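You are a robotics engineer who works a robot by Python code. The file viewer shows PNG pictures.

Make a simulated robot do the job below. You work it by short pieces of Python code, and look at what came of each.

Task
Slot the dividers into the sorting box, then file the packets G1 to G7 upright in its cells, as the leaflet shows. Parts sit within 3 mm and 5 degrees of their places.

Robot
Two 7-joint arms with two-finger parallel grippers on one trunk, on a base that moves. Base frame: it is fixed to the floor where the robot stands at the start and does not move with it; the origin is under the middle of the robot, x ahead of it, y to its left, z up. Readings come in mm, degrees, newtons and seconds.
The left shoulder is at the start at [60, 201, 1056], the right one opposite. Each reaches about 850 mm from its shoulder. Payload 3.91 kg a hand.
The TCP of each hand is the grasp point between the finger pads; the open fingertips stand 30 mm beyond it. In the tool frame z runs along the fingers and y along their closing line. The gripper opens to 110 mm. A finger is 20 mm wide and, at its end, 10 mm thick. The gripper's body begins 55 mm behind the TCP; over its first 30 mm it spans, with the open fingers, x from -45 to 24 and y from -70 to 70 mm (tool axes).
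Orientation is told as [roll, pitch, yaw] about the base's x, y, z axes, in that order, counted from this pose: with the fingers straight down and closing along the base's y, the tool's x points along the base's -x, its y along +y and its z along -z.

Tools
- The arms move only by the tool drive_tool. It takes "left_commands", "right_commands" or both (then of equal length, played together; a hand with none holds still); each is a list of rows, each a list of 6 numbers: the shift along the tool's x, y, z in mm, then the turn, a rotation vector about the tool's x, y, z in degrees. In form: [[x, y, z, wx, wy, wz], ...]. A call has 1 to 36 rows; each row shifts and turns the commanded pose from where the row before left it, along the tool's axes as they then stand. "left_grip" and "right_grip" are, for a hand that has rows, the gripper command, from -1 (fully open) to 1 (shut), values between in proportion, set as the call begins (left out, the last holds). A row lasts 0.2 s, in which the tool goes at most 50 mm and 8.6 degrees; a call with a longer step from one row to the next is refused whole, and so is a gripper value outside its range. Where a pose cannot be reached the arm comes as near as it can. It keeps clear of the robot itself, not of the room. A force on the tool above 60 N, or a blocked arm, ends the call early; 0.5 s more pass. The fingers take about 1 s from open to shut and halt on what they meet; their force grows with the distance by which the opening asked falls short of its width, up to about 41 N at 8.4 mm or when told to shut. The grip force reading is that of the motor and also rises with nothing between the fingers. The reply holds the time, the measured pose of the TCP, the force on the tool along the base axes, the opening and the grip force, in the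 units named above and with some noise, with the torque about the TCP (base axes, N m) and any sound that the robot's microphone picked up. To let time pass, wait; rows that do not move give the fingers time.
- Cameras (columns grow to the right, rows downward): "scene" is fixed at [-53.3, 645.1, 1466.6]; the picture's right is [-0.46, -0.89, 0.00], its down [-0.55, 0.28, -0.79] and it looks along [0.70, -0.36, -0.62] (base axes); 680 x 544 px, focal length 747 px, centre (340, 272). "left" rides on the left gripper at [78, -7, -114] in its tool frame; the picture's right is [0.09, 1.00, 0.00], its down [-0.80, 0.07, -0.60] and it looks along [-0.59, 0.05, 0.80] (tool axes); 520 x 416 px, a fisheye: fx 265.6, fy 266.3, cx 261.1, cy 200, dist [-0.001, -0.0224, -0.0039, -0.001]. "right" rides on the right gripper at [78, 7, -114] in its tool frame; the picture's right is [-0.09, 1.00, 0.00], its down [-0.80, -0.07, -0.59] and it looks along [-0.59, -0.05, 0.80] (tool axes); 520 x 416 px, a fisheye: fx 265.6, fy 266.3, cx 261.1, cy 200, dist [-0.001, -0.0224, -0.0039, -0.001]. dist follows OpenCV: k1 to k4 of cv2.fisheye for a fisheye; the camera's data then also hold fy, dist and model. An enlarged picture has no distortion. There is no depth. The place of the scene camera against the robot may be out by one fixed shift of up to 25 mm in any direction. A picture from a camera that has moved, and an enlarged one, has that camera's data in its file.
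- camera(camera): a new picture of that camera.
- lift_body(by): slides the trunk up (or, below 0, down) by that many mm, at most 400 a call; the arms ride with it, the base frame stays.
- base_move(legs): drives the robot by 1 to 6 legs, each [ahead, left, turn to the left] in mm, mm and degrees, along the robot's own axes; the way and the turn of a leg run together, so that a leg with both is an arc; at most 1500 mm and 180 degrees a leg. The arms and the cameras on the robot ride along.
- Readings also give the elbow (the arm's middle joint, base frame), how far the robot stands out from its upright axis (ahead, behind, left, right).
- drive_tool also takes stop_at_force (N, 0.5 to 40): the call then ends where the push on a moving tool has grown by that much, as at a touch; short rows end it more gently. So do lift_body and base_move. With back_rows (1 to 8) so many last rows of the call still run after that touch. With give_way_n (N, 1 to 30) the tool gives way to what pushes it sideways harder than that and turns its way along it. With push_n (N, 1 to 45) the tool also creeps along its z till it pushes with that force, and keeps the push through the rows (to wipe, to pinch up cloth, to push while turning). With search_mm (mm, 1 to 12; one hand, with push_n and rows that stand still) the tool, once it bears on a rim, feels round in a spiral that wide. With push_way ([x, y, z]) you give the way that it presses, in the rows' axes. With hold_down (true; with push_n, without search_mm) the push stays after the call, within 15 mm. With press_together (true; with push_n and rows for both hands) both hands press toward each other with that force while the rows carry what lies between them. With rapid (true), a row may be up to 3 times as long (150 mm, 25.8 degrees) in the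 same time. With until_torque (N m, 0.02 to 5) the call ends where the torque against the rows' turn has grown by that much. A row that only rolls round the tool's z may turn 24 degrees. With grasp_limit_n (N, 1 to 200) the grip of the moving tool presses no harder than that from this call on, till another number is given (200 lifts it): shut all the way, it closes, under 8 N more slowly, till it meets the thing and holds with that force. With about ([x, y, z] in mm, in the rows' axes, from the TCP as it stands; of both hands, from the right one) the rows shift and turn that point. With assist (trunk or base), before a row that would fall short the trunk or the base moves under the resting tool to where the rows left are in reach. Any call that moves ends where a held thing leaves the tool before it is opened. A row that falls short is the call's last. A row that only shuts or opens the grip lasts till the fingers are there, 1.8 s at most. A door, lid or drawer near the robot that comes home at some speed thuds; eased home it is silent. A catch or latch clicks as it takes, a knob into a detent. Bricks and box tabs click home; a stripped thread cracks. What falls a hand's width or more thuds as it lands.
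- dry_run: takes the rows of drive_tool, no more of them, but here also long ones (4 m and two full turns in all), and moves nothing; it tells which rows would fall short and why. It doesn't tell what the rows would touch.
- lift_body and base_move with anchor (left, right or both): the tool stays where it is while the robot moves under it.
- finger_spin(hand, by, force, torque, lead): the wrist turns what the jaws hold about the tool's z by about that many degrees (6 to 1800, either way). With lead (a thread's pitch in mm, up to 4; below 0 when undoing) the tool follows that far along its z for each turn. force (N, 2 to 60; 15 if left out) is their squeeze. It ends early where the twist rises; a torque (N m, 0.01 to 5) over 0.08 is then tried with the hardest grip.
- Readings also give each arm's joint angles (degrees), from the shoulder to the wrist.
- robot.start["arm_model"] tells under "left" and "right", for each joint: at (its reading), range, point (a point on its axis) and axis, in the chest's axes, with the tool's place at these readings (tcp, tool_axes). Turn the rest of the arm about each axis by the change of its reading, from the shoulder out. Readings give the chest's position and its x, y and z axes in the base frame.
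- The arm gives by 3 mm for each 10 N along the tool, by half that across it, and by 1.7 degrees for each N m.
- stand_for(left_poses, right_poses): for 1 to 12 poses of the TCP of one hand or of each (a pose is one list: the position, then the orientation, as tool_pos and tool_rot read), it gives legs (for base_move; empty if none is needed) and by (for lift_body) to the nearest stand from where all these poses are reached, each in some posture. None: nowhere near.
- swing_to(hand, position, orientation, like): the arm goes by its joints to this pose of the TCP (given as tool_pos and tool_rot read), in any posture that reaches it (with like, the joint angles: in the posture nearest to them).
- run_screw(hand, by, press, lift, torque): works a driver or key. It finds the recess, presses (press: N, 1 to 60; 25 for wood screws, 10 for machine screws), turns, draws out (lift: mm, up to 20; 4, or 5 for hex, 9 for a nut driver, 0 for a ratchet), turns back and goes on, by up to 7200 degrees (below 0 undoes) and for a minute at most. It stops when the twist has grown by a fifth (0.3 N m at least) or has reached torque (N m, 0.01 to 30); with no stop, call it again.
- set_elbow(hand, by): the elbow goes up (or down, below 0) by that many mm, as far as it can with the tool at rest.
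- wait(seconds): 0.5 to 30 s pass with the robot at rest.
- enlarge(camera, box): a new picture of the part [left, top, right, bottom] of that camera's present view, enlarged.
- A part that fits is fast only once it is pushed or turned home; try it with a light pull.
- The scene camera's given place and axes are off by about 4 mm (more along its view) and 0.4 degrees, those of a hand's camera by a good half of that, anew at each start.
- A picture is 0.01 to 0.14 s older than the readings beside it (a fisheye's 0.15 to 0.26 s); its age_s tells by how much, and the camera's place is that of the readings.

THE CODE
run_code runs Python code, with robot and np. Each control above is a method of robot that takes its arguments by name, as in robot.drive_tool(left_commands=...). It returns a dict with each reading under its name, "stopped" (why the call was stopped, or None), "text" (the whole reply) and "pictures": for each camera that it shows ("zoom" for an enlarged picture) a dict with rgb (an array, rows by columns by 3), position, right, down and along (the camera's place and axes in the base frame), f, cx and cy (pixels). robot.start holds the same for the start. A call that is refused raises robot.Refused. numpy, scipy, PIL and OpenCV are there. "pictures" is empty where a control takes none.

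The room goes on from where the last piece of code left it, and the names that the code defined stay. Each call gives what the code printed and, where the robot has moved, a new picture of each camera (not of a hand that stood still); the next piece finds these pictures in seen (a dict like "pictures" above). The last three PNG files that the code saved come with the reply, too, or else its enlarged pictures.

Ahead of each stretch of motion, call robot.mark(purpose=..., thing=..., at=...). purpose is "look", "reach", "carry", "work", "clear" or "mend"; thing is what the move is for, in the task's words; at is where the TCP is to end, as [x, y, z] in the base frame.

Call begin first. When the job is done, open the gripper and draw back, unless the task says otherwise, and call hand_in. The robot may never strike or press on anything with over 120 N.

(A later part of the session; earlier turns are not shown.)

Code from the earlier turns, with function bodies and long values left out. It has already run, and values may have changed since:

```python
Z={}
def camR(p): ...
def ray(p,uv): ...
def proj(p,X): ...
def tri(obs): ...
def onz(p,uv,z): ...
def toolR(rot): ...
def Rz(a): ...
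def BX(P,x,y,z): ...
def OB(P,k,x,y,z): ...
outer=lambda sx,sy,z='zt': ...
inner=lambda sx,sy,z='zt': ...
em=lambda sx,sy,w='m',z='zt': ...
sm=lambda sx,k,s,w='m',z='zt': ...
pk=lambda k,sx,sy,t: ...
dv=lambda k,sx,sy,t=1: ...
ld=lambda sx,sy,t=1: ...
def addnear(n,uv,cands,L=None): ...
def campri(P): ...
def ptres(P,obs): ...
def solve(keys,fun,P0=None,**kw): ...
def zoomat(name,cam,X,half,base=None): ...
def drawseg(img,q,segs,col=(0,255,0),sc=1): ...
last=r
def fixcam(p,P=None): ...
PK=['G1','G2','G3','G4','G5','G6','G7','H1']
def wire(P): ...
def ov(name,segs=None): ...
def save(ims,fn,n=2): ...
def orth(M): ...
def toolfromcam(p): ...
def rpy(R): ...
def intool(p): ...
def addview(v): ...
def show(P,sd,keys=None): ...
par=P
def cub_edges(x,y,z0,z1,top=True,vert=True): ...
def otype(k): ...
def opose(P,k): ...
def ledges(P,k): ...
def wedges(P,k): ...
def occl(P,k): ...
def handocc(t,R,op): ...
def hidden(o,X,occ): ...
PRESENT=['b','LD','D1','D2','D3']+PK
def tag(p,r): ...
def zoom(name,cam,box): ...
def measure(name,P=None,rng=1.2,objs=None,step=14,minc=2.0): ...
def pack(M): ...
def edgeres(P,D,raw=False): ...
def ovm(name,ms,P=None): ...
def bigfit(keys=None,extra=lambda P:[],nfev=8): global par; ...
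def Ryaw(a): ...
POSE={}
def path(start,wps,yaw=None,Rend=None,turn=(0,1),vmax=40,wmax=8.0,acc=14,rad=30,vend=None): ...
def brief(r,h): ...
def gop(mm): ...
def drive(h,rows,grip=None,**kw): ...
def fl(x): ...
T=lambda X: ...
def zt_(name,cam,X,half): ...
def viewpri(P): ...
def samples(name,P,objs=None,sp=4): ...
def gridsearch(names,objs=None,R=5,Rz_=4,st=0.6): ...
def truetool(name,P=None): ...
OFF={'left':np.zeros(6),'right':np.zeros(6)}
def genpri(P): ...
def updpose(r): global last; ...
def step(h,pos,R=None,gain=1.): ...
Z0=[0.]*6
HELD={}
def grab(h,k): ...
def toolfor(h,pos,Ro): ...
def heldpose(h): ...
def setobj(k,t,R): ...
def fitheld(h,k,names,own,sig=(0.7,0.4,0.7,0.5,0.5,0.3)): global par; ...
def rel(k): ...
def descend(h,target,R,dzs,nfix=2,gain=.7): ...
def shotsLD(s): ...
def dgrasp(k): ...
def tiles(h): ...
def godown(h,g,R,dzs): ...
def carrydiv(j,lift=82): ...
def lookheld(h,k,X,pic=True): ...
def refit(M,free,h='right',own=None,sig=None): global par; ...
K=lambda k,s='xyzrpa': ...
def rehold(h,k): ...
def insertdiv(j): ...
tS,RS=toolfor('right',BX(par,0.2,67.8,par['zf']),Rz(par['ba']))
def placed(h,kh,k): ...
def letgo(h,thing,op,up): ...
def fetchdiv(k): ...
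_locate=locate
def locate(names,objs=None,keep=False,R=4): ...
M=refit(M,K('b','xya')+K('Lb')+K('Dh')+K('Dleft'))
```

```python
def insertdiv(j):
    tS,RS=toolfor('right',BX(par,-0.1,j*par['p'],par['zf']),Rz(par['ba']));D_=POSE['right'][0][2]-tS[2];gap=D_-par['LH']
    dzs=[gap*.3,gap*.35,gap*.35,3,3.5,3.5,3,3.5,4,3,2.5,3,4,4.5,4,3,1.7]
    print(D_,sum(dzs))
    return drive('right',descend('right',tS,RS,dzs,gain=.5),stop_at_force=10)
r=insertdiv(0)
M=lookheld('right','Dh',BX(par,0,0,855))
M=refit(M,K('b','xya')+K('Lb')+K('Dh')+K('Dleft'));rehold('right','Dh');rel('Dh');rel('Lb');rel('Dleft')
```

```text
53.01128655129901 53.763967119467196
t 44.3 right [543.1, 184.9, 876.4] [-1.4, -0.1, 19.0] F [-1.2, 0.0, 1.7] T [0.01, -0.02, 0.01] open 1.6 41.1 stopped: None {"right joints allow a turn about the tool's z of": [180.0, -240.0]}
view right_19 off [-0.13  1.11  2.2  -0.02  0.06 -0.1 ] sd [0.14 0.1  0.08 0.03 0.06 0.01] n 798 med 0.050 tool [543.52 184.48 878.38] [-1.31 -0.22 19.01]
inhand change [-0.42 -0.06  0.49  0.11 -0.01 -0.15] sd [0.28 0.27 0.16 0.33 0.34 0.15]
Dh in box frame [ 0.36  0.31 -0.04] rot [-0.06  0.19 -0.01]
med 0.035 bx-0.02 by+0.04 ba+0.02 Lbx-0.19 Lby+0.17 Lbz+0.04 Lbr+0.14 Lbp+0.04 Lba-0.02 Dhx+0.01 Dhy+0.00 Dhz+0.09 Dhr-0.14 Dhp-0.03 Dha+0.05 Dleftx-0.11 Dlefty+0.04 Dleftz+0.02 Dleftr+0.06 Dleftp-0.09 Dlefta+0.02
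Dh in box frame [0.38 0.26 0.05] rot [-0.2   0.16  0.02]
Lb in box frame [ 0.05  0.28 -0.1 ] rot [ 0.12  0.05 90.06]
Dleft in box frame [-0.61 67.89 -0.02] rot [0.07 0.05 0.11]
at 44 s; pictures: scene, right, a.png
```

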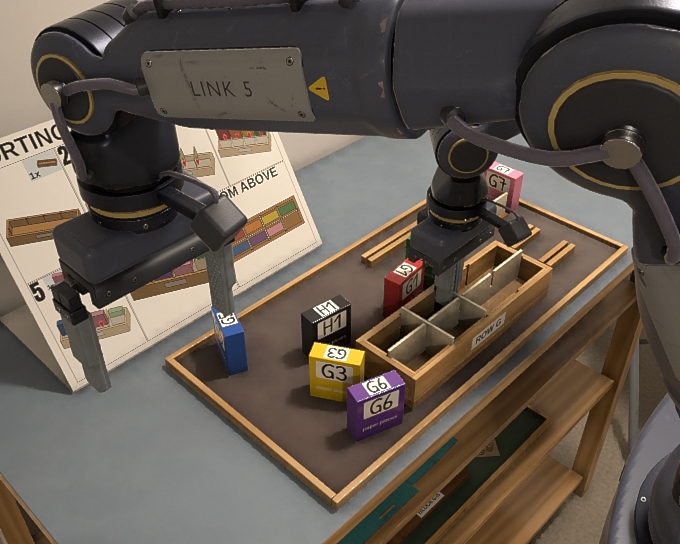

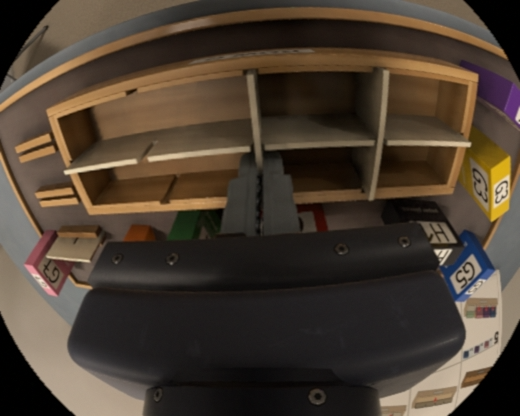

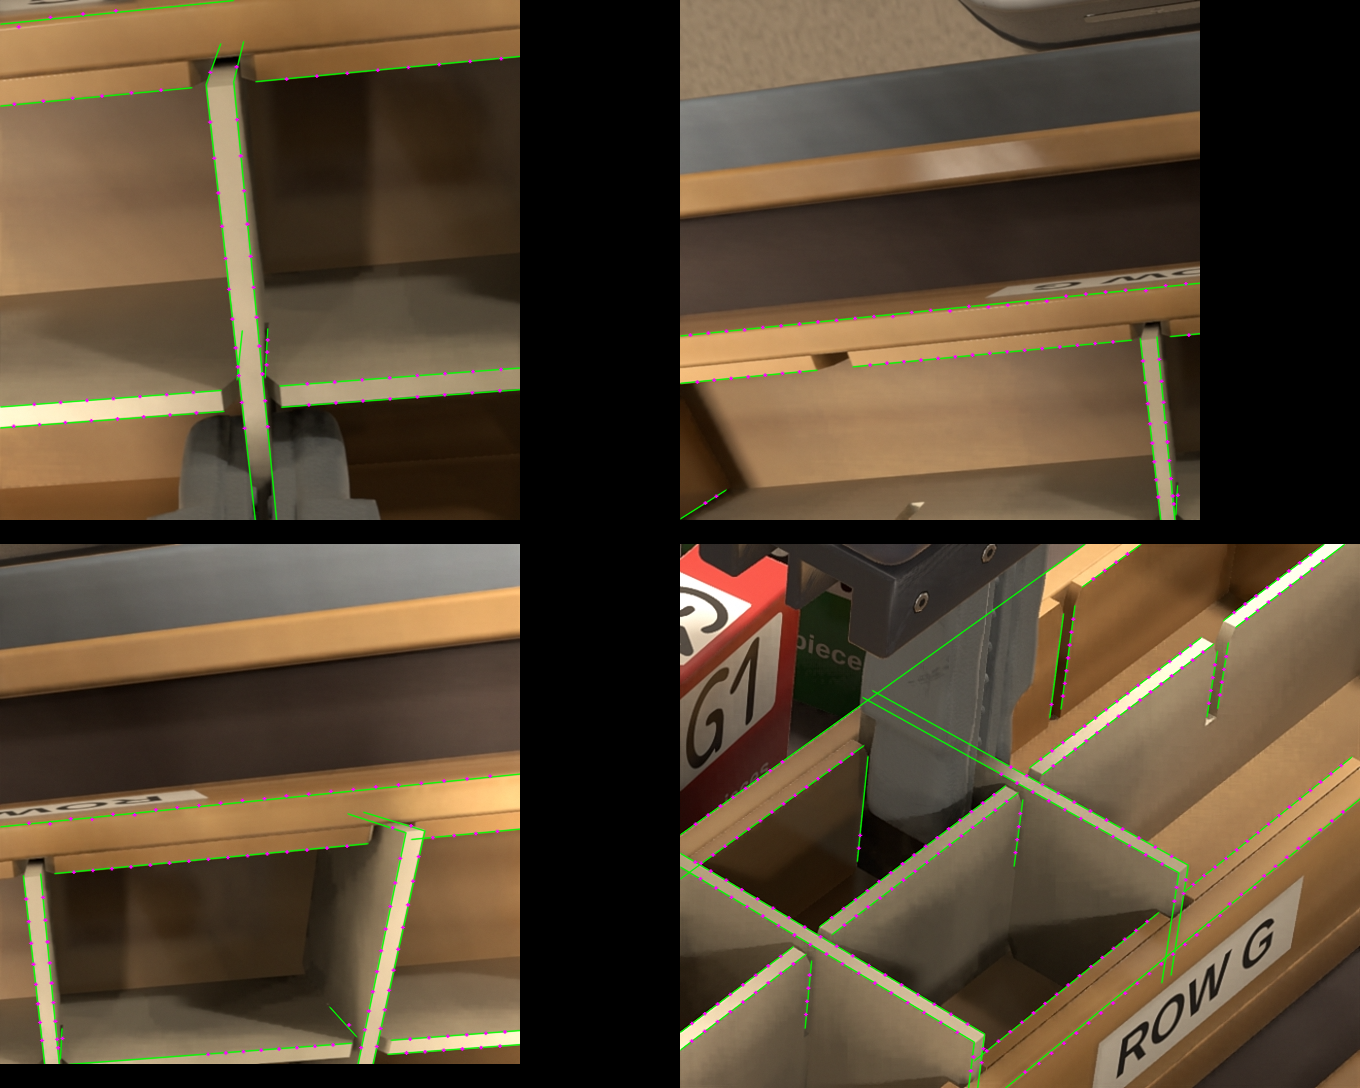

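```python
placed('right','Dh','Dmid');letgo('right','cross divider',20,50);fetchdiv('D1')
```

```text
t 45.0 right [542.5, 184.4, 874.8] [-1.0, -0.3, 19.1] F [-0.1, 0.7, -0.1] T [0.01, -0.02, 0.0] open 19.6 0.0 stopped: None {'left_mean force': [0.03, 0.12, 0.18], 'right_mean force': [-0.34, -0.33, 1.34], "right joints allow a turn about the tool's z of": [180.0, -240.0]}
t 48.6 right [695.7, 17.0, 887.4] [0.1, 0.0, 109.1] F [-0.1, -0.6, -0.2] T [0.01, 0.01, -0.03] open 19.6 0.1 stopped: None {"right joints allow a turn about the tool's z of": [300.0, -120.0]}
view right_21 off [1.43 0.46 0.02 0.06 0.17 0.  ] sd [0.39 0.53 0.34 0.21 0.14 0.05] n 195 med 0.055 tool [696.7   18.07 889.19] [  0.2   -0.14 109.06]
err [ 0.86 -0.52 24.61]
t 49.7 right [693.8, 17.1, 864.2] [0.2, 0.0, 109.0] F [0.6, -0.2, -0.5] T [-0.03, 0.0, 0.0] open 19.6 0.0 stopped: None {"right joints allow a turn about the tool's z of": [300.0, -120.0]}
t 50.7 right [695.1, 18.2, 864.1] [0.2, 0.0, 109.0] F [-0.5, -0.2, 0.4] T [-0.02, 0.0, -0.02] open 2.0 41.1 stopped: None {'left_mean force': [0.1, -0.02, 0.34], 'right_mean force': [0.22, -0.04, -0.09], "right joints allow a turn about the tool's z of": [300.0, -120.0]}
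view right_23 off [ 2.04 -0.2  -0.04  0.06  0.07 -0.15] sd [0.31 0.42 0.27 0.2  0.14 0.06] n 155 med 0.044 tool [695.85  18.06 864.39] [  0.22  -0.04 108.92]
err [ 0.05 -0.25 -0.19]
in hand [19.29 -0.23 59.28] [ 0.22  0.04 -0.16]
inhand change [-0.14 -0.07  0.09  0.1   0.   -0.03] sd [0.25 0.45 0.75 0.33 0.48 0.16]
Dh in box frame [ 109.63 -225.44  -14.13] rot [-0.14  0.05 90.01]
at 51 s; pictures: scene, right, a.png
```

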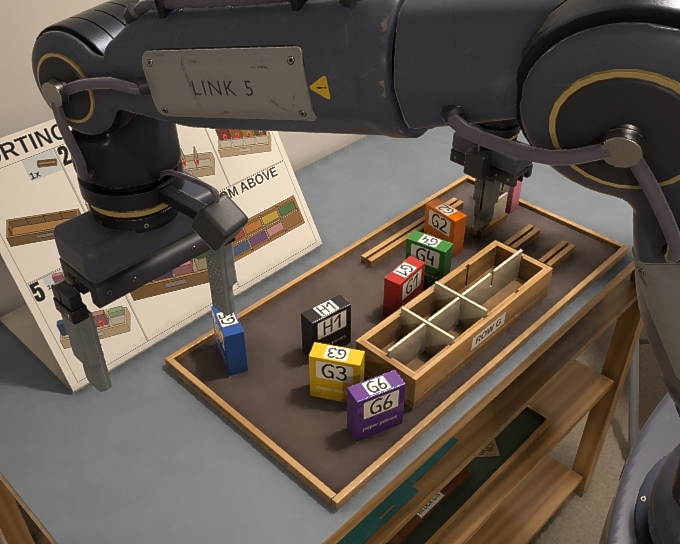

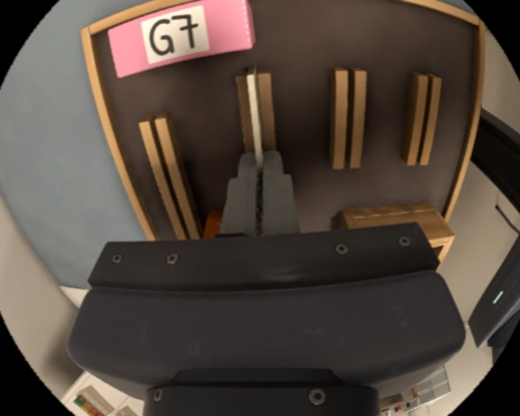

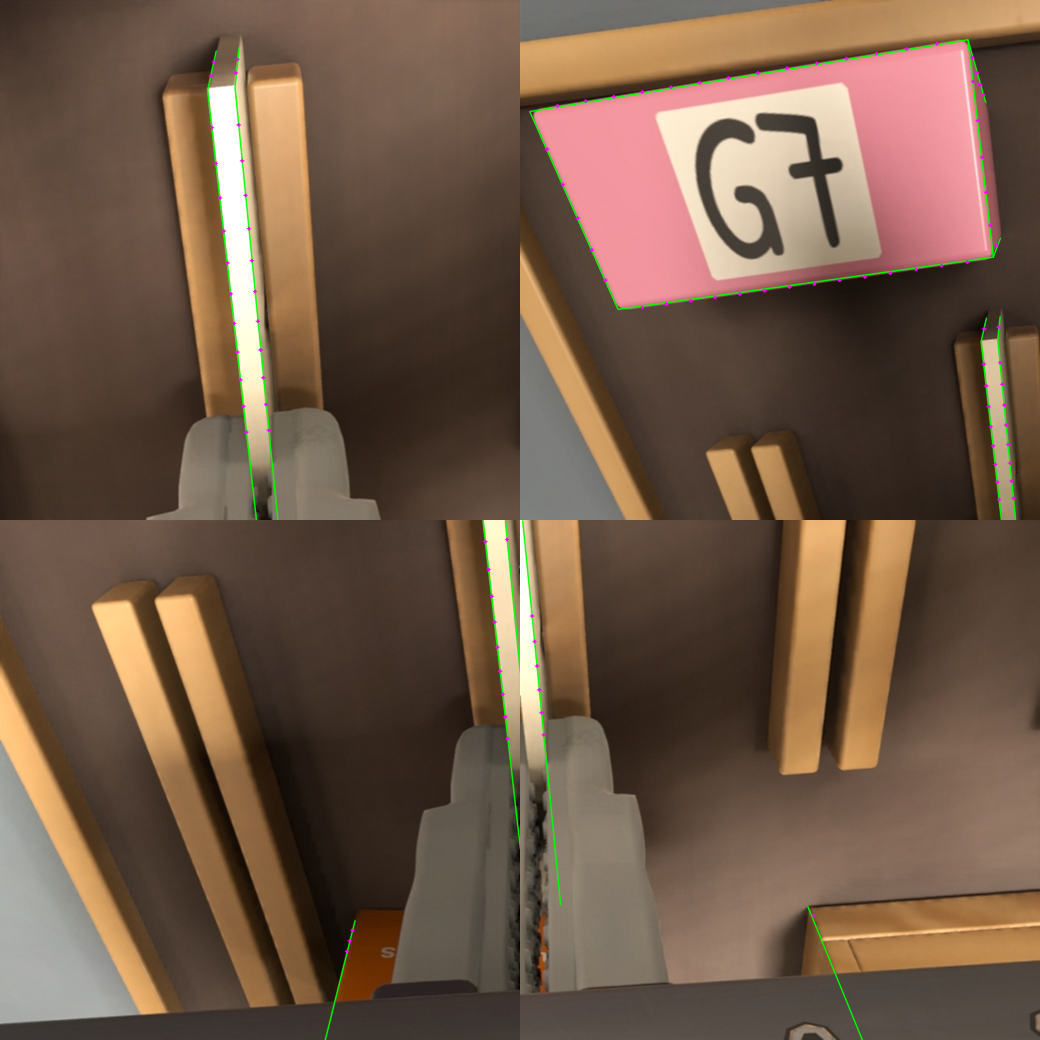

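```python
M=carrydiv(-1,lift=88)
M=refit(M,K('b','xya')+K('Lb')+K('Dh')+K('Dleft')+K('Dmid'));rehold('right','Dh');rel('Dh');rel('Lb');rel('Dleft');rel('Dmid')
```

```text
t 54.8 right [561.6, 118.8, 930.9] [0.3, -0.4, 19.3] F [-0.9, 0.0, -0.1] T [0.01, 0.0, 0.01] open 2.0 41.2 stopped: None {"right joints allow a turn about the tool's z of": [200.0, -240.0]}
view right_24 off [ 0.34  2.74  0.81 -0.21 -0.02 -0.18] sd [0.21 0.17 0.11 0.04 0.06 0.02] n 933 med 0.056 tool [562.72 119.6  932.2 ] [ 0.13 -0.44 19.19]
inhand change [ 0.67  0.43  0.2  -0.65  0.03  0.25] sd [0.22 0.21 0.16 0.28 0.3  0.12]
Dh in box frame [ -2.23 -66.62  53.26] rot [ 0.52 -0.42  0.03]
med 0.040 bx+0.02 by-0.03 ba-0.01 Lbx+0.13 Lby-0.06 Lbz-0.03 Lbr-0.12 Lbp-0.09 Lba+0.03 Dhx-0.04 Dhy+0.17 Dhz-0.28 Dhr+0.63 Dhp+0.05 Dha+0.06 Dleftx-0.09 Dlefty+0.25 Dleftz-0.29 Dleftr+0.05 Dleftp+0.09 Dlefta+0.14 Dmidx+0.26 Dmidy-0.56 Dmidz-0.01 Dmidr+0.12 Dmidp-0.08 Dmida+0.04
Dh in box frame [ -2.2  -66.42  52.99] rot [ 1.15 -0.36  0.1 ]
Lb in box frame [ 0.15  0.21 -0.12] rot [-0.   -0.04 90.1 ]
Dleft in box frame [-0.64 68.19 -0.3 ] rot [0.12 0.14 0.27]
Dmid in box frame [ 0.43 -0.32  0.04] rot [-0.08  0.08  0.08]
at 55 s; pictures: scene, right, a.png
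```

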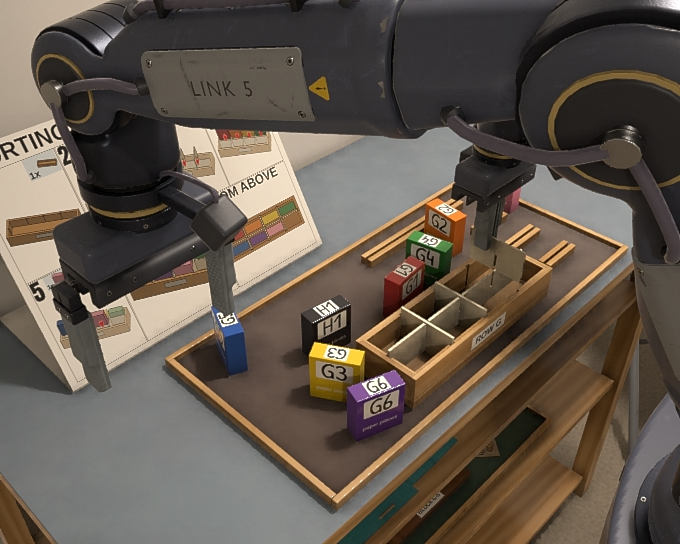

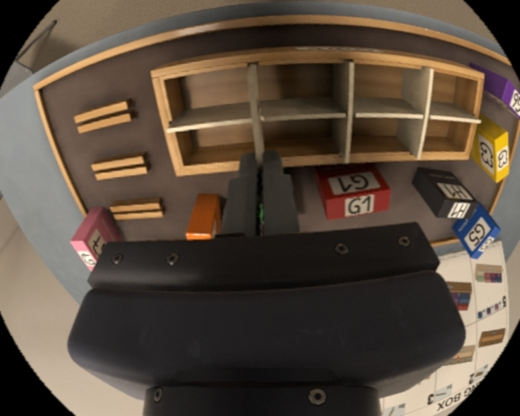

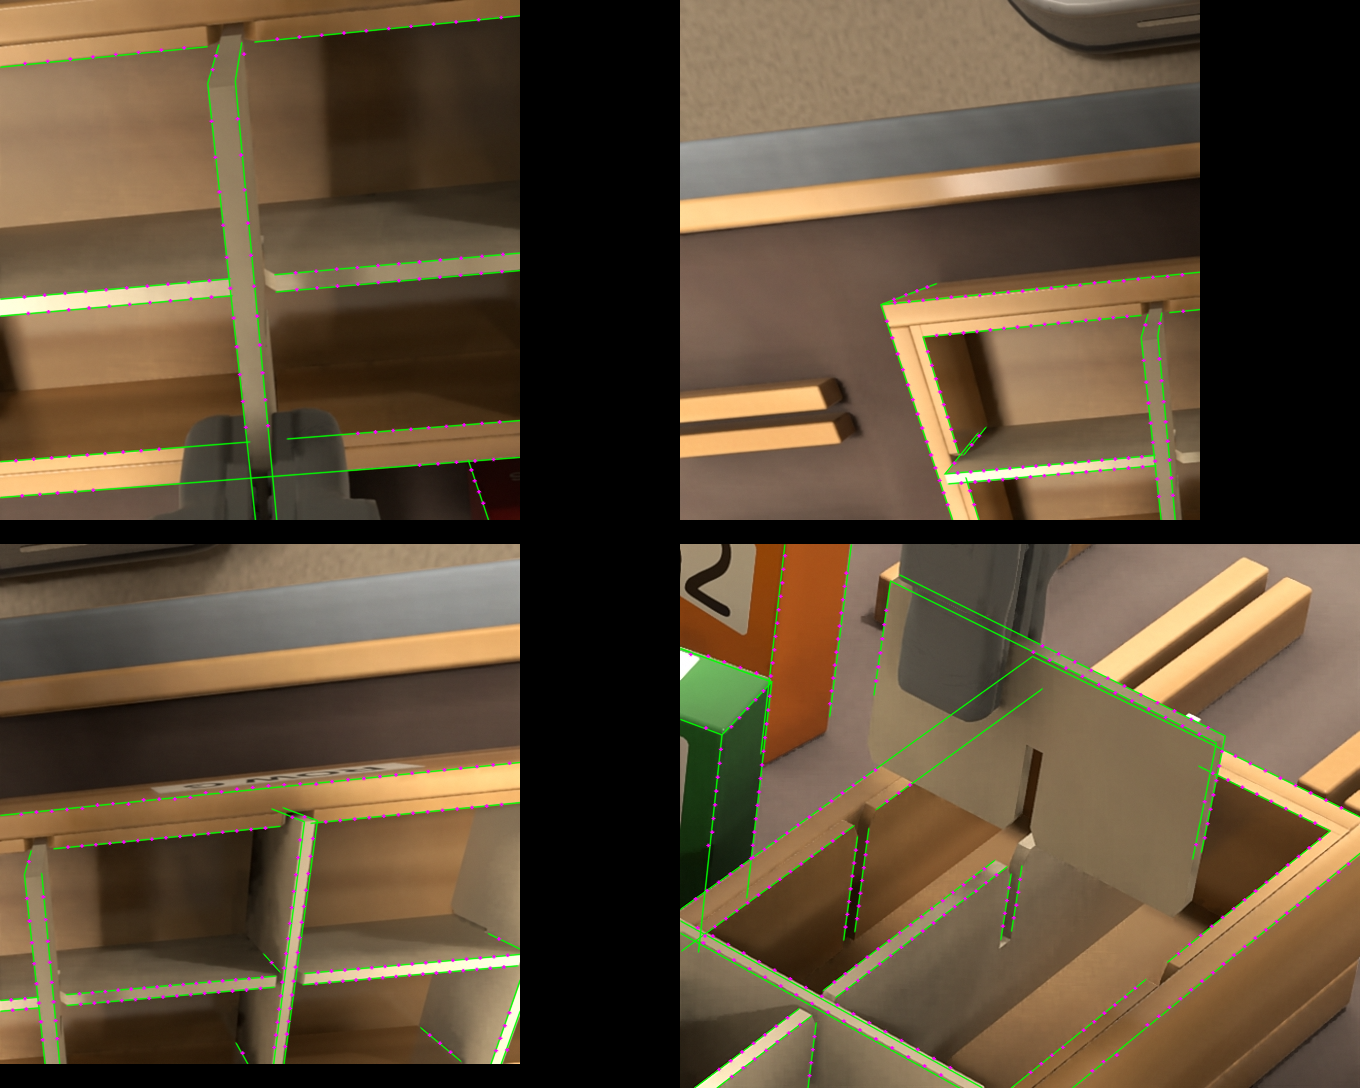

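```python
r=insertdiv(-1)
M=lookheld('right','Dh',BX(par,0,-68,855))
M=refit(M,K('b','xya')+K('Lb')+K('Dh')+K('Dleft')+K('Dmid'));rehold('right','Dh');rel('Dh');rel('Lb');rel('Dleft');rel('Dmid')
for k in PK: print(k,T(OB(par,k,0,0,0)-BX(par,0,0,par['z0'])),round(par[k+'a']-par['ba'],1))
zoom('leaf2','scene',[235,190,315,254]);save([Z['leaf2']['rgb']],'b.png')
```

```text
53.10411287539557 53.85679344356376
t 58.4 right [565.1, 118.4, 878.6] [-0.4, -0.1, 19.3] F [-2.2, 0.3, 4.8] T [0.0, 0.17, 0.0] open 2.0 40.8 stopped: None {"right joints allow a turn about the tool's z of": [200.0, -240.0]}
view right_25 off [-1.14  1.42  0.17 -0.23 -0.1  -0.25] sd [0.15 0.11 0.08 0.03 0.06 0.02] n 742 med 0.038 tool [565.54 119.28 879.33] [-0.56 -0.07 19.01]
inhand change [-0.7  -0.11  0.39  0.21  0.12 -0.19] sd [0.26 0.26 0.15 0.34 0.33 0.13]
Dh in box frame [  0.61 -68.08   0.15] rot [0.08 0.21 0.07]
med 0.035 bx+0.39 by-0.01 ba+0.12 Lbx+0.05 Lby-0.41 Lbz+0.35 Lbr+0.35 Lbp+0.02 Lba+0.12 Dhx+0.28 Dhy-0.19 Dhz-0.20 Dhr-0.07 Dhp-0.03 Dha+0.05 Dleftx+0.34 Dlefty-0.10 Dleftz+0.08 Dleftr+0.05 Dleftp-0.03 Dlefta-0.00 Dmidx+0.37 Dmidy-0.05 Dmidz-0.02 Dmidr+0.01 Dmidp-0.04 Dmida+0.12
Dh in box frame [  0.31 -68.21  -0.05] rot [0.01 0.18 0.  ]
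Lb in box frame [-0.31 -0.05  0.22] rot [ 0.34 -0.02 90.1 ]
Dleft in box frame [-0.57 68.13 -0.22] rot [0.17 0.11 0.15]
Dmid in box frame [ 0.4  -0.35  0.02] rot [-0.07  0.04  0.08]
G1 [80.04 13.94  0.  ] 96.4
G2 [ 129.69 -136.98    0.  ] -6.8
G3 [ 35.23 186.58   0.  ] 29.6
G4 [ 97.34 -58.67   0.  ] 10.4
G5 [171.89 235.76   0.  ] -22.7
G6 [-30.   192.06   0.  ] 70.7
G7 [ 135.78 -290.92    0.  ] 1.3
H1 [ 99.59 139.64   0.  ] 81.3
at 58 s; pictures: scene, right, a.png, b.png
```

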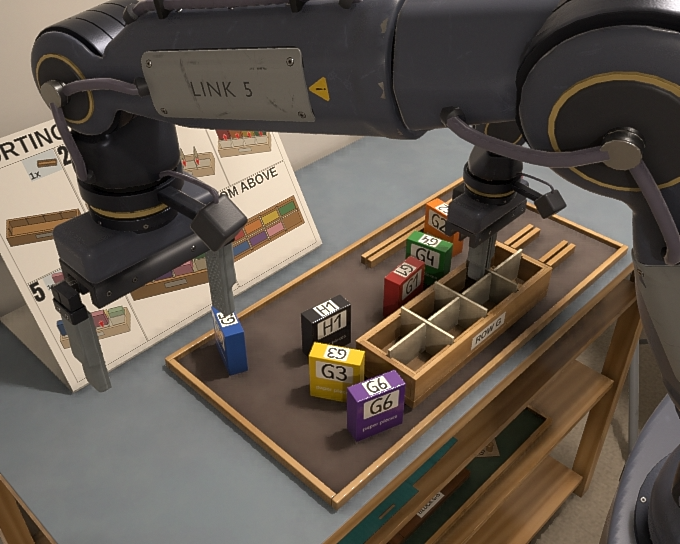

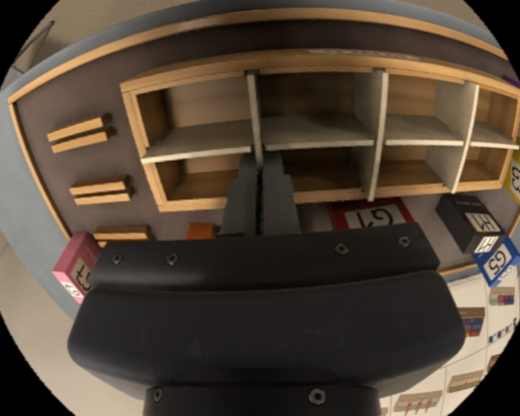

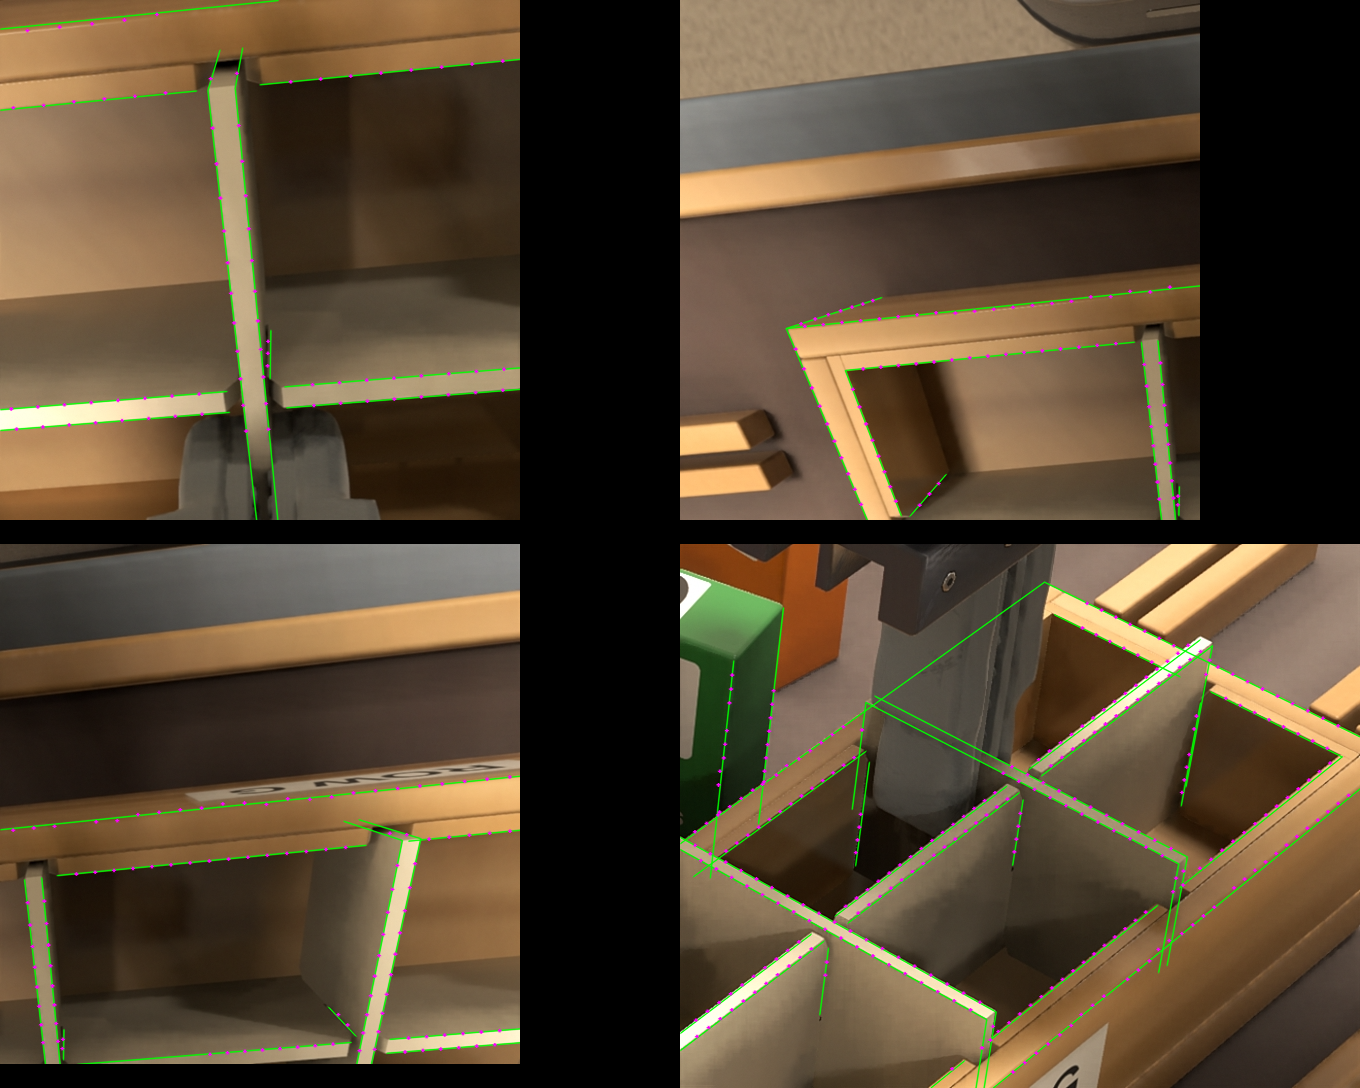

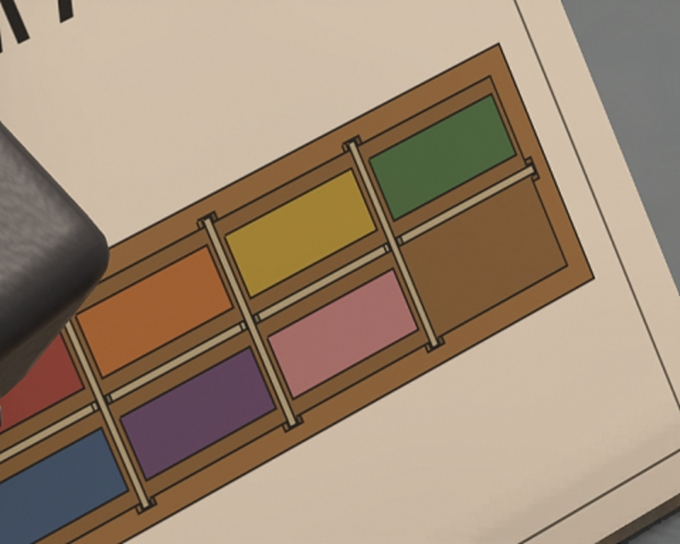

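```python
placed('right','Dh','Dright');letgo('right','cross divider',20,50)
def pgrasp(k): return OB(par,k,0,0,par['PH']+15.5)
def reachrows(h,k,yaw,zup,clear):
    t=POSE[h][0];g=pgrasp(k);up=zup-t[2]
    return path(POSE[h],[t+[0,0,up],[g[0],g[1],zup],g+[0,0,27]],yaw=yaw,turn=(clear+2,-8),vmax=36,acc=10,rad=[(up-clear,45),(45,25)])
def overpk(h,k):
    ns=tiles(h);M=locate(ns,R=4)
    M=refit(M,K(k,'xya'),h=h)
    e=T(POSE[h][0]-pgrasp(k));print('err',e);save([ovm(n,M[n]) for n in (ns[0],ns[1],ns[3],ns[4])],'a.png');return e
robot.mark(purpose='reach',thing='packet G1',at=fl(pgrasp('G1')))
r=drive('right',reachrows('right','G1',par['G1a'],930,28),grip=gop(40))
overpk('right','G1')
```

```text
t 60.0 right [565.3, 118.7, 879.1] [-0.5, 0.1, 19.3] F [0.2, -0.9, -0.5] T [0.0, -0.02, 0.0] open 19.7 0.0 stopped: None {'left_mean force': [-0.02, 0.18, -0.04], 'right_mean force': [-0.22, 0.03, -0.12], "right joints allow a turn about the tool's z of": [200.0, -240.0]}
t 63.8 right [596.1, 215.8, 909.6] [-0.1, 0.0, 115.3] F [0.7, -0.3, 0.2] T [0.0, 0.02, -0.02] open 39.8 0.0 stopped: None {"right joints allow a turn about the tool's z of": [270.0, -140.0]}
view right_27 off [ 0.4   0.24  2.21 -0.11 -0.06 -0.09] sd [0.22 0.26 0.16 0.08 0.08 0.03] n 610 med 0.114 tool [595.8  215.38 912.47] [ -0.01   0.11 115.38]
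med 0.103 G1x-0.33 G1y-0.00 G1a-0.13
err [-0.41 -1.05 26.86]
at 64 s; pictures: scene, right, a.png
```

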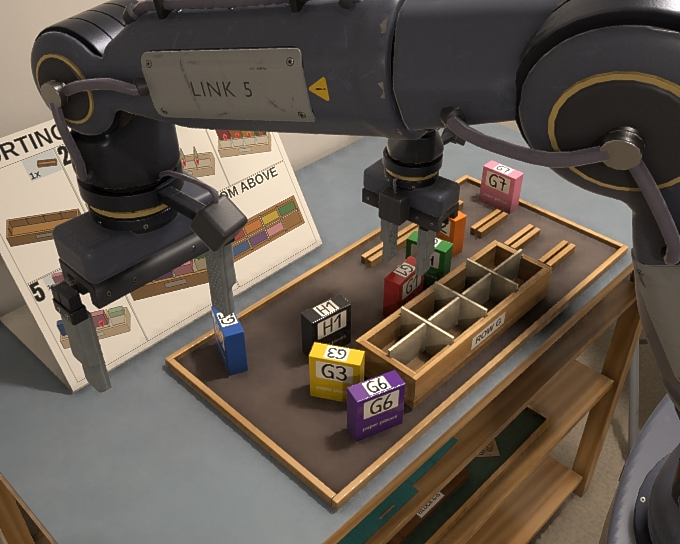

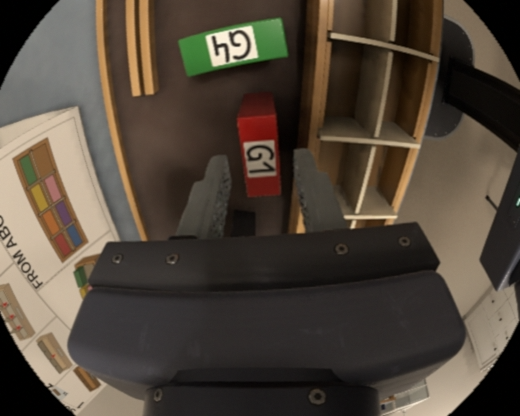

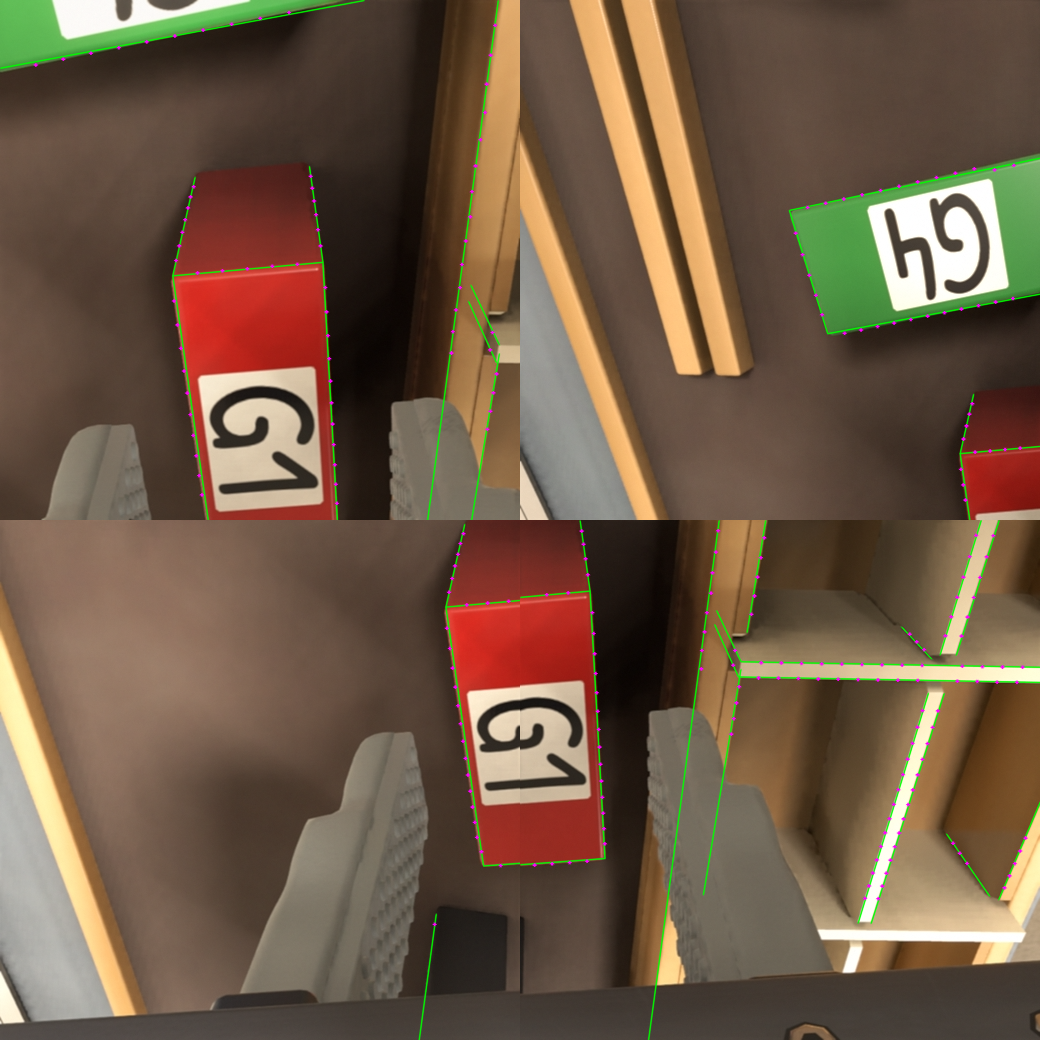

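```python
CELL={'G1':(19.8,102),'G2':(19.8,34),'G3':(19.8,-34),'G4':(19.5,-102),'G5':(-19.8,102),'G6':(-19.8,34),'G7':(-19.8,-34)}
DIV=K('b','xya')+K('Lb')+K('Dleft')+K('Dmid')+K('Dright')
def near(a,ref,m=180): return ref+(a-ref+m/2)%m-m/2
def takepk(h,k):
    g=pgrasp(k);yaw=near(par[k+'a'],rpy(POSE[h][1])[2])
    drive(h,godown(h,g,Ryaw(yaw),[6,10,8,3]));assert last['stopped'] is None and abs(last[h+'_force'][2])<3
    drive(h,[Z0],grip=1,grasp_limit_n=16)
    ns=tiles(h);locate(ns,R=4,objs=None)
    for n in ns: Z[n]['objs'].remove(k)
    grab(h,k);M=fitheld(h,'Gh',ns,ns[0],sig=(1,1,.6,.5,.5,.7));print('err',T(POSE[h][0]-g))
    assert 20<last[h+'_opening']<25.5
    return M
def celltool(h,k,yaw=None):
    a=near(par['ba']+90,par['Gha'] if yaw is None else par['Gha']+yaw-rpy(POSE[h][1])[2])
    return toolfor(h,BX(par,*CELL[k],par['zf']),Rz(a))
def carrypk(h,k,yaw,lift,hover=8,go=True):
    tS,RS=celltool(h,k,yaw);hov=tS+[0,0,par['LH']+hover];t=POSE[h][0];drop=t[2]+lift-hov[2]
    rows=path(POSE[h],[t+[0,0,lift],[hov[0],hov[1],t[2]+lift],hov],Rend=RS,turn=(72,-max(drop-8,6)),vmax=34,acc=11,vend=8,rad=[(lift-68,30),(30,14)])
    if not go: return rows
    robot.mark(purpose='carry',thing='packet '+k,at=fl(tS));drive(h,rows)
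    return lookpk(h,k,900)
def lookpk(h,k,z):
    M=lookheld(h,'Gh',BX(par,*CELL[k],z));M=refit(M,DIV+K('Gh'),h=h);rehold(h,'Gh');rel('Gh');return M
takepk('right','G1');M=carrypk('right','G1',109,88)
```

```text
t 65.0 right [595.7, 216.7, 881.6] [-0.1, 0.0, 115.3] F [-0.5, 1.0, -0.6] T [-0.03, -0.01, 0.04] open 39.8 0.0 stopped: None {"right joints allow a turn about the tool's z of": [270.0, -140.0]}
t 66.3 right [596.0, 216.9, 881.9] [-0.2, 0.0, 115.7] F [-0.5, 0.1, 0.4] T [0.0, 0.0, -0.04] open 23.0 13.2 stopped: None {'left_mean force': [0.08, 0.32, 0.09], 'right_mean force': [-0.1, 0.17, -0.07], "right joints allow a turn about the tool's z of": [270.0, -140.0]}
view right_29 off [ 1.72  0.61 -1.62  0.02  0.35  0.01] sd [0.24 0.21 0.2  0.08 0.1  0.03] n 448 med 0.164 tool [596.51 216.8  881.55] [  0.05  -0.27 115.77]
in hand [ 0.25  0.74 76.46] [0.05 0.27 0.25]
inhand change [-0.59 -0.76 -0.06  0.03  0.13 -0.31] sd [0.31 0.42 0.51 0.2  0.35 0.48]
Gh in box frame [ 81.21  14.49 -12.89] rot [-0.36  0.37 96.64]
err [ 1.15  0.02 -2.92]
t 68.7 right [509.6, 280.4, 950.0] [0.2, -0.9, 108.9] F [-0.3, -0.1, -0.5] T [-0.01, -0.04, 0.0] open 23.0 15.7 stopped: None {"right joints allow a turn about the tool's z of": [250.0, -150.0]}
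view right_30 off [ 0.97  0.3   1.6  -0.27 -0.19 -0.11] sd [0.32 0.35 0.16 0.1  0.09 0.03] n 508 med 0.056 tool [510.59 280.01 950.61] [  0.09  -0.38 108.85]
inhand change [-0.27  0.06  0.78  0.11 -0.06 -0.25] sd [0.19 0.26 0.21 0.17 0.23 0.18]
Gh in box frame [ 20.07 103.1   54.3 ] rot [-0.11 -0.1  89.93]
med 0.046 bx+0.04 by-0.07 ba+0.00 Lbx-0.09 Lby-0.02 Lbz-0.15 Lbr+0.24 Lbp+0.01 Lba+0.01 Dleftx+0.08 Dlefty-0.23 Dleftz+0.07 Dleftr+0.05 Dleftp-0.05 Dlefta+0.01 Dmidx+0.21 Dmidy-0.04 Dmidz-0.07 Dmidr-0.01 Dmidp+0.02 Dmida-0.03 Drightx+0.00 Drighty+0.00 Drightz+0.00 Drightr+0.00 Drightp+0.00 Drighta+0.00 Ghx+0.07 Ghy-0.00 Ghz-0.37 Ghr+0.06 Ghp-0.13 Gha+0.15
Gh in box frame [ 20.14 103.16  53.94] rot [-0.05 -0.24 90.07]
at 69 s; pictures: scene, right, a.png
```

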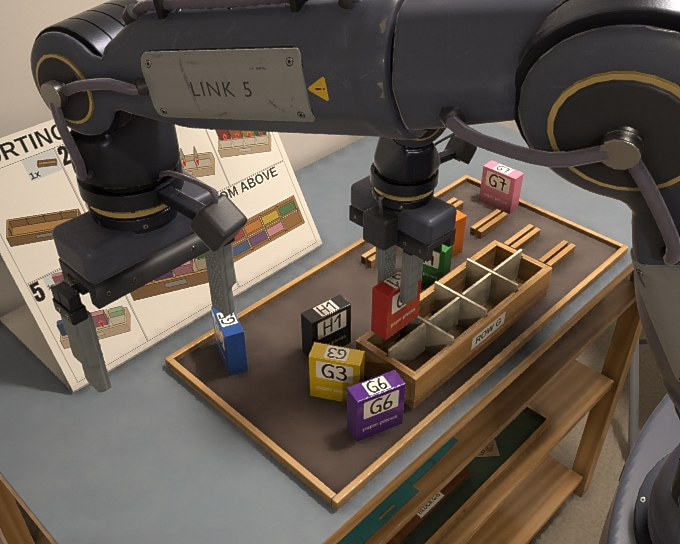

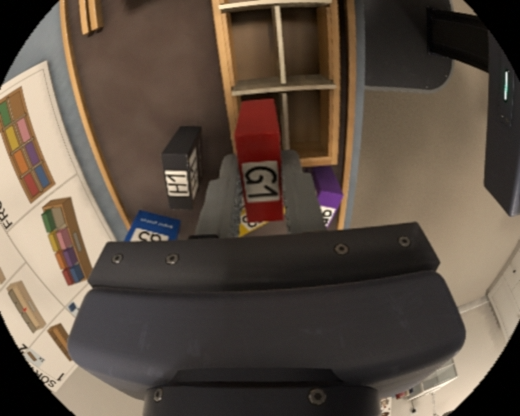

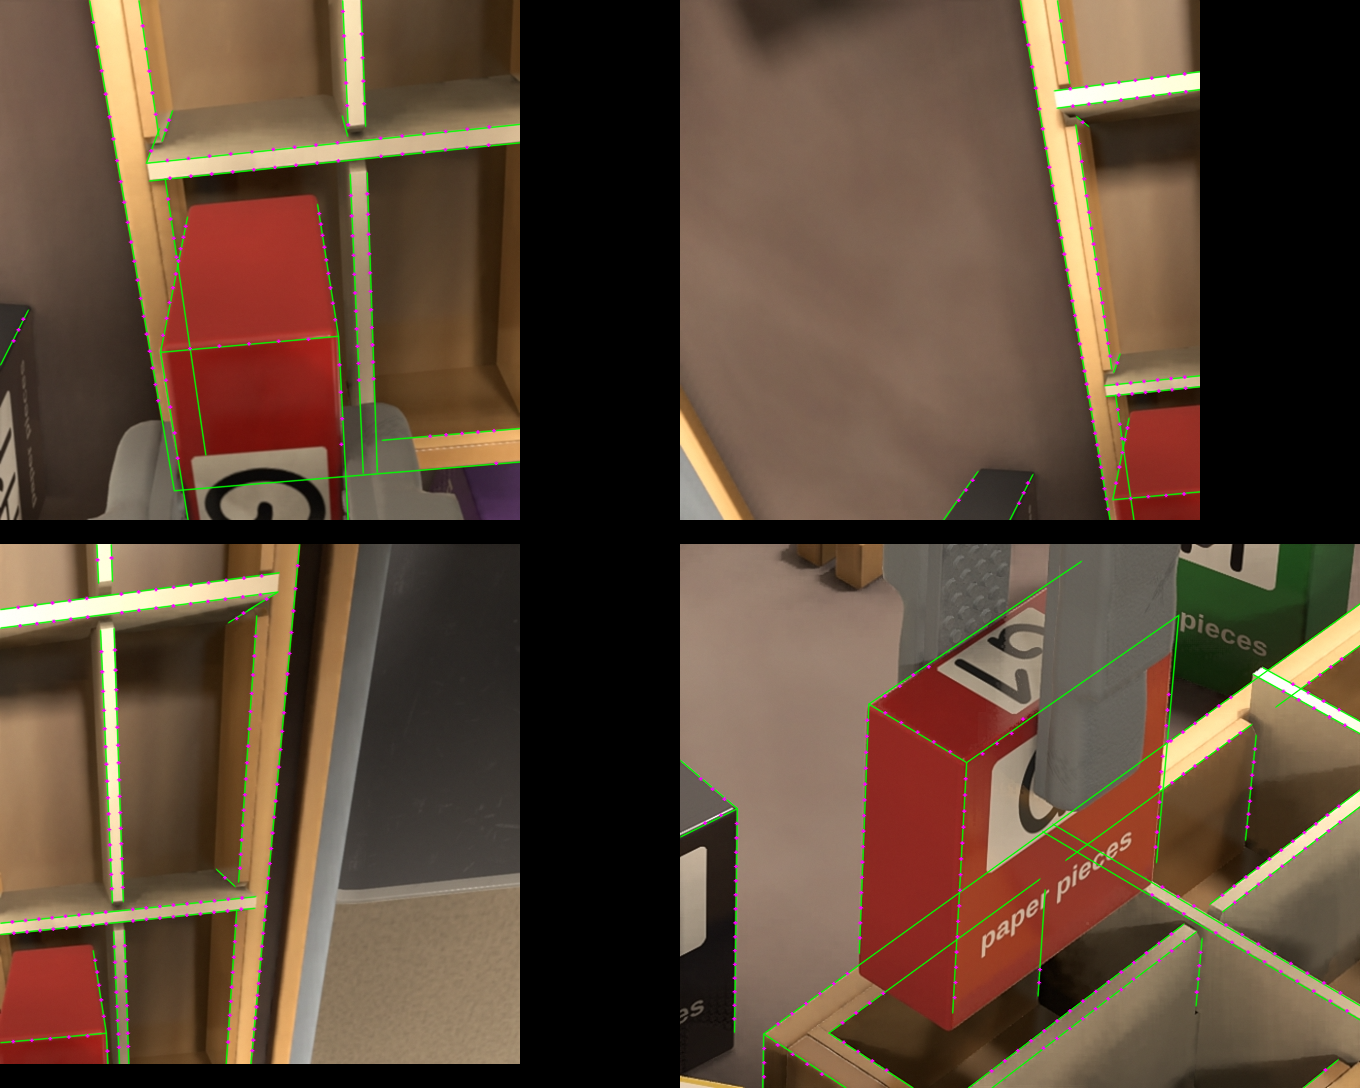

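```python
_ledges=ledges
def ledges(P,k):
    E=_ledges(P,k)
    if k.startswith('Gh'): E=np.concatenate([E,np.array(cub_edges(P['PL']/2,P['PW']/2,0,0.15,vert=False),float)])
    return E
names=list(M)+['r27_%d'%i for i in range(7)]+['r24_%d'%i for i in (3,4,5,6)]
for n in names[-4:]: Z[n]['objs']=[o for o in Z[n]['objs'] if o[0] in 'GH']
MM=refit({n:None for n in names},DIV+K('Gh')+sum([K(k,'xya') for k in PK],[])+['PL','PW','PH'],sig=dict(PL=.5,PW=.5,PH=1,**{q:.3 for k in PK for q in K(k,'xya')}))
rehold('right','Gh');rel('Gh');print(HELD['right'][1],par['PL'],par['PW'],par['PH'])
def lowerpk(h,k):
    tS,RS=celltool(h,k);D_=POSE[h][0][2]-tS[2];gap=D_-par['LH']
    dzs=[gap*.35,gap*.4,gap*.25+1,4,4.5,5,5,5,5,5,5,3.5,2.2,1.0]
    print(D_,sum(dzs))
    drive(h,descend(h,tS,RS,dzs,gain=.5),stop_at_force=5)
    return lookpk(h,k,870)
assert HELD['right'][1][2]>76.3
M=lowerpk('right','G1')
```

```text
Traceback (most recent call last):
  File "code8", line 63, in solve
    s=least_squares(F,[P[k] for k in keys],**kw);P.update(zip(keys,s.x))
  File "code8", line 62, in F
    P.update(zip(keys,x));return fun(P)
                                 ~~~^^^
  File "code27", line 8, in <lambda>
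    par,sd=solve(free+vk,lambda P:np.r_[edgeres(P,D),[P[q]/(3 if q[-1] in '012' else .2) for q in vk],[(P[q]-P0[q])/sg(q) for q in free]],max_nfev=8)
                                                                                                                    ~~^^^
  File "code27", line 5, in <lambda>
    sg=lambda q:(sig or {}).get(q,{'x':1,'y':1,'z':.5,'r':.5,'p':.3,'a':.5}[q[-1]])
                                  ~~~~~~~~~~~~~~~~~~~~~~~~~~~~~~~~~~~~~~~~~^^^^^^^
KeyError: 'L'
at 69 s; pictures: none, as the robot has not moved
```

```python
def refit(M,free,h='right',own=None,sig=None):
    global par
    names=list(M);vs=sorted(set(Z[n]['view'] for n in names if Z[n]['cam']!='scene'));vk=[v+'_%d'%i for v in vs for i in range(6)];P0=dict(par)
    sg=lambda q:(sig or {}).get(q,{'x':1,'y':1,'z':.5,'r':.5,'p':.3,'a':.5}.get(q[-1],1))
    for rng in(0.9,0.7):
        M={n:measure(n,rng=rng) for n in names};D=pack(M)
        par,sd=solve(free+vk,lambda P:np.r_[edgeres(P,D),[P[q]/(3 if q[-1] in '012' else .2) for q in vk],[(P[q]-P0[q])/sg(q) for q in free]],max_nfev=8)
    print('med %.3f'%np.median(np.abs(edgeres(par,D,True))),' '.join('%s%+.2f'%(q,par[q]-P0[q]) for q in free if abs(par[q]-P0[q])>0.2))
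    POSE[h]=truetool(own or names[0]);return M
MM=refit({n:None for n in names},DIV+K('Gh')+sum([K(k,'xya') for k in PK],[])+['PL','PW','PH','z0'],sig=dict(PL=.5,PW=.5,PH=1,z0=1,**{q:.3 for k in PK for q in K(k,'xya')}))
rehold('right','Gh');rel('Gh');print(HELD['right'][1],par['PL'],par['PW'],par['PH'],par['z0'])
def lowerpk(h,k):
    tS,RS=celltool(h,k);D_=POSE[h][0][2]-tS[2];gap=D_-par['LH']
    dzs=[gap*.35,gap*.4,gap*.25+1,4,4.5,5,5,5,5,5,5,3.5,2.2,1.0]
    print(D_,sum(dzs))
    drive(h,descend(h,tS,RS,dzs,gain=.5),stop_at_force=5)
    return lookpk(h,k,870)
assert HELD['right'][1][2]>76.0
M=lowerpk('right','G1')
```

```text
med 0.049 Dleftr-0.26 Ghx+0.25 Ghy-0.39 Ghz-0.83 Ghp+0.38 PH+0.69 z0-0.52
Gh in box frame [ 20.23 102.61  53.1 ] rot [-0.08  0.14 89.89]
[-0.14 -0.05 78.18] 59.540864161341304 23.549389904921256 65.65201519825615 804.5646686082239
53.10593431812242 53.85861488629061
t 71.7 right [509.6, 277.6, 896.4] [0.2, -0.8, 108.9] F [0.2, -0.2, 2.7] T [-0.13, -0.09, 0.0] open 23.0 15.9 stopped: None {"right joints allow a turn about the tool's z of": [260.0, -160.0]}
view right_31 off [ 0.99 -0.56  0.18  0.23 -0.1  -0.13] sd [0.21 0.24 0.11 0.09 0.08 0.03] n 470 med 0.047 tool [511.12 278.09 897.33] [ -0.02  -0.68 108.85]
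inhand change [ 0.51  0.14 -0.14 -0.04  0.34 -0.34] sd [0.29 0.37 0.18 0.25 0.29 0.19]
Gh in box frame [ 19.99 100.52   0.1 ] rot [-0.21  0.45 90.23]
med 0.040 Lbx+0.23 Lbr-0.26 Dmidx-0.41 Dmidy-0.64 Dmidz-0.36 Dmidr-0.33 Ghy-0.21 Gha+0.21
Gh in box frame [ 19.87 100.4    0.19] rot [-0.14  0.56 90.36]
at 72 s; pictures: scene, right, a.png
```

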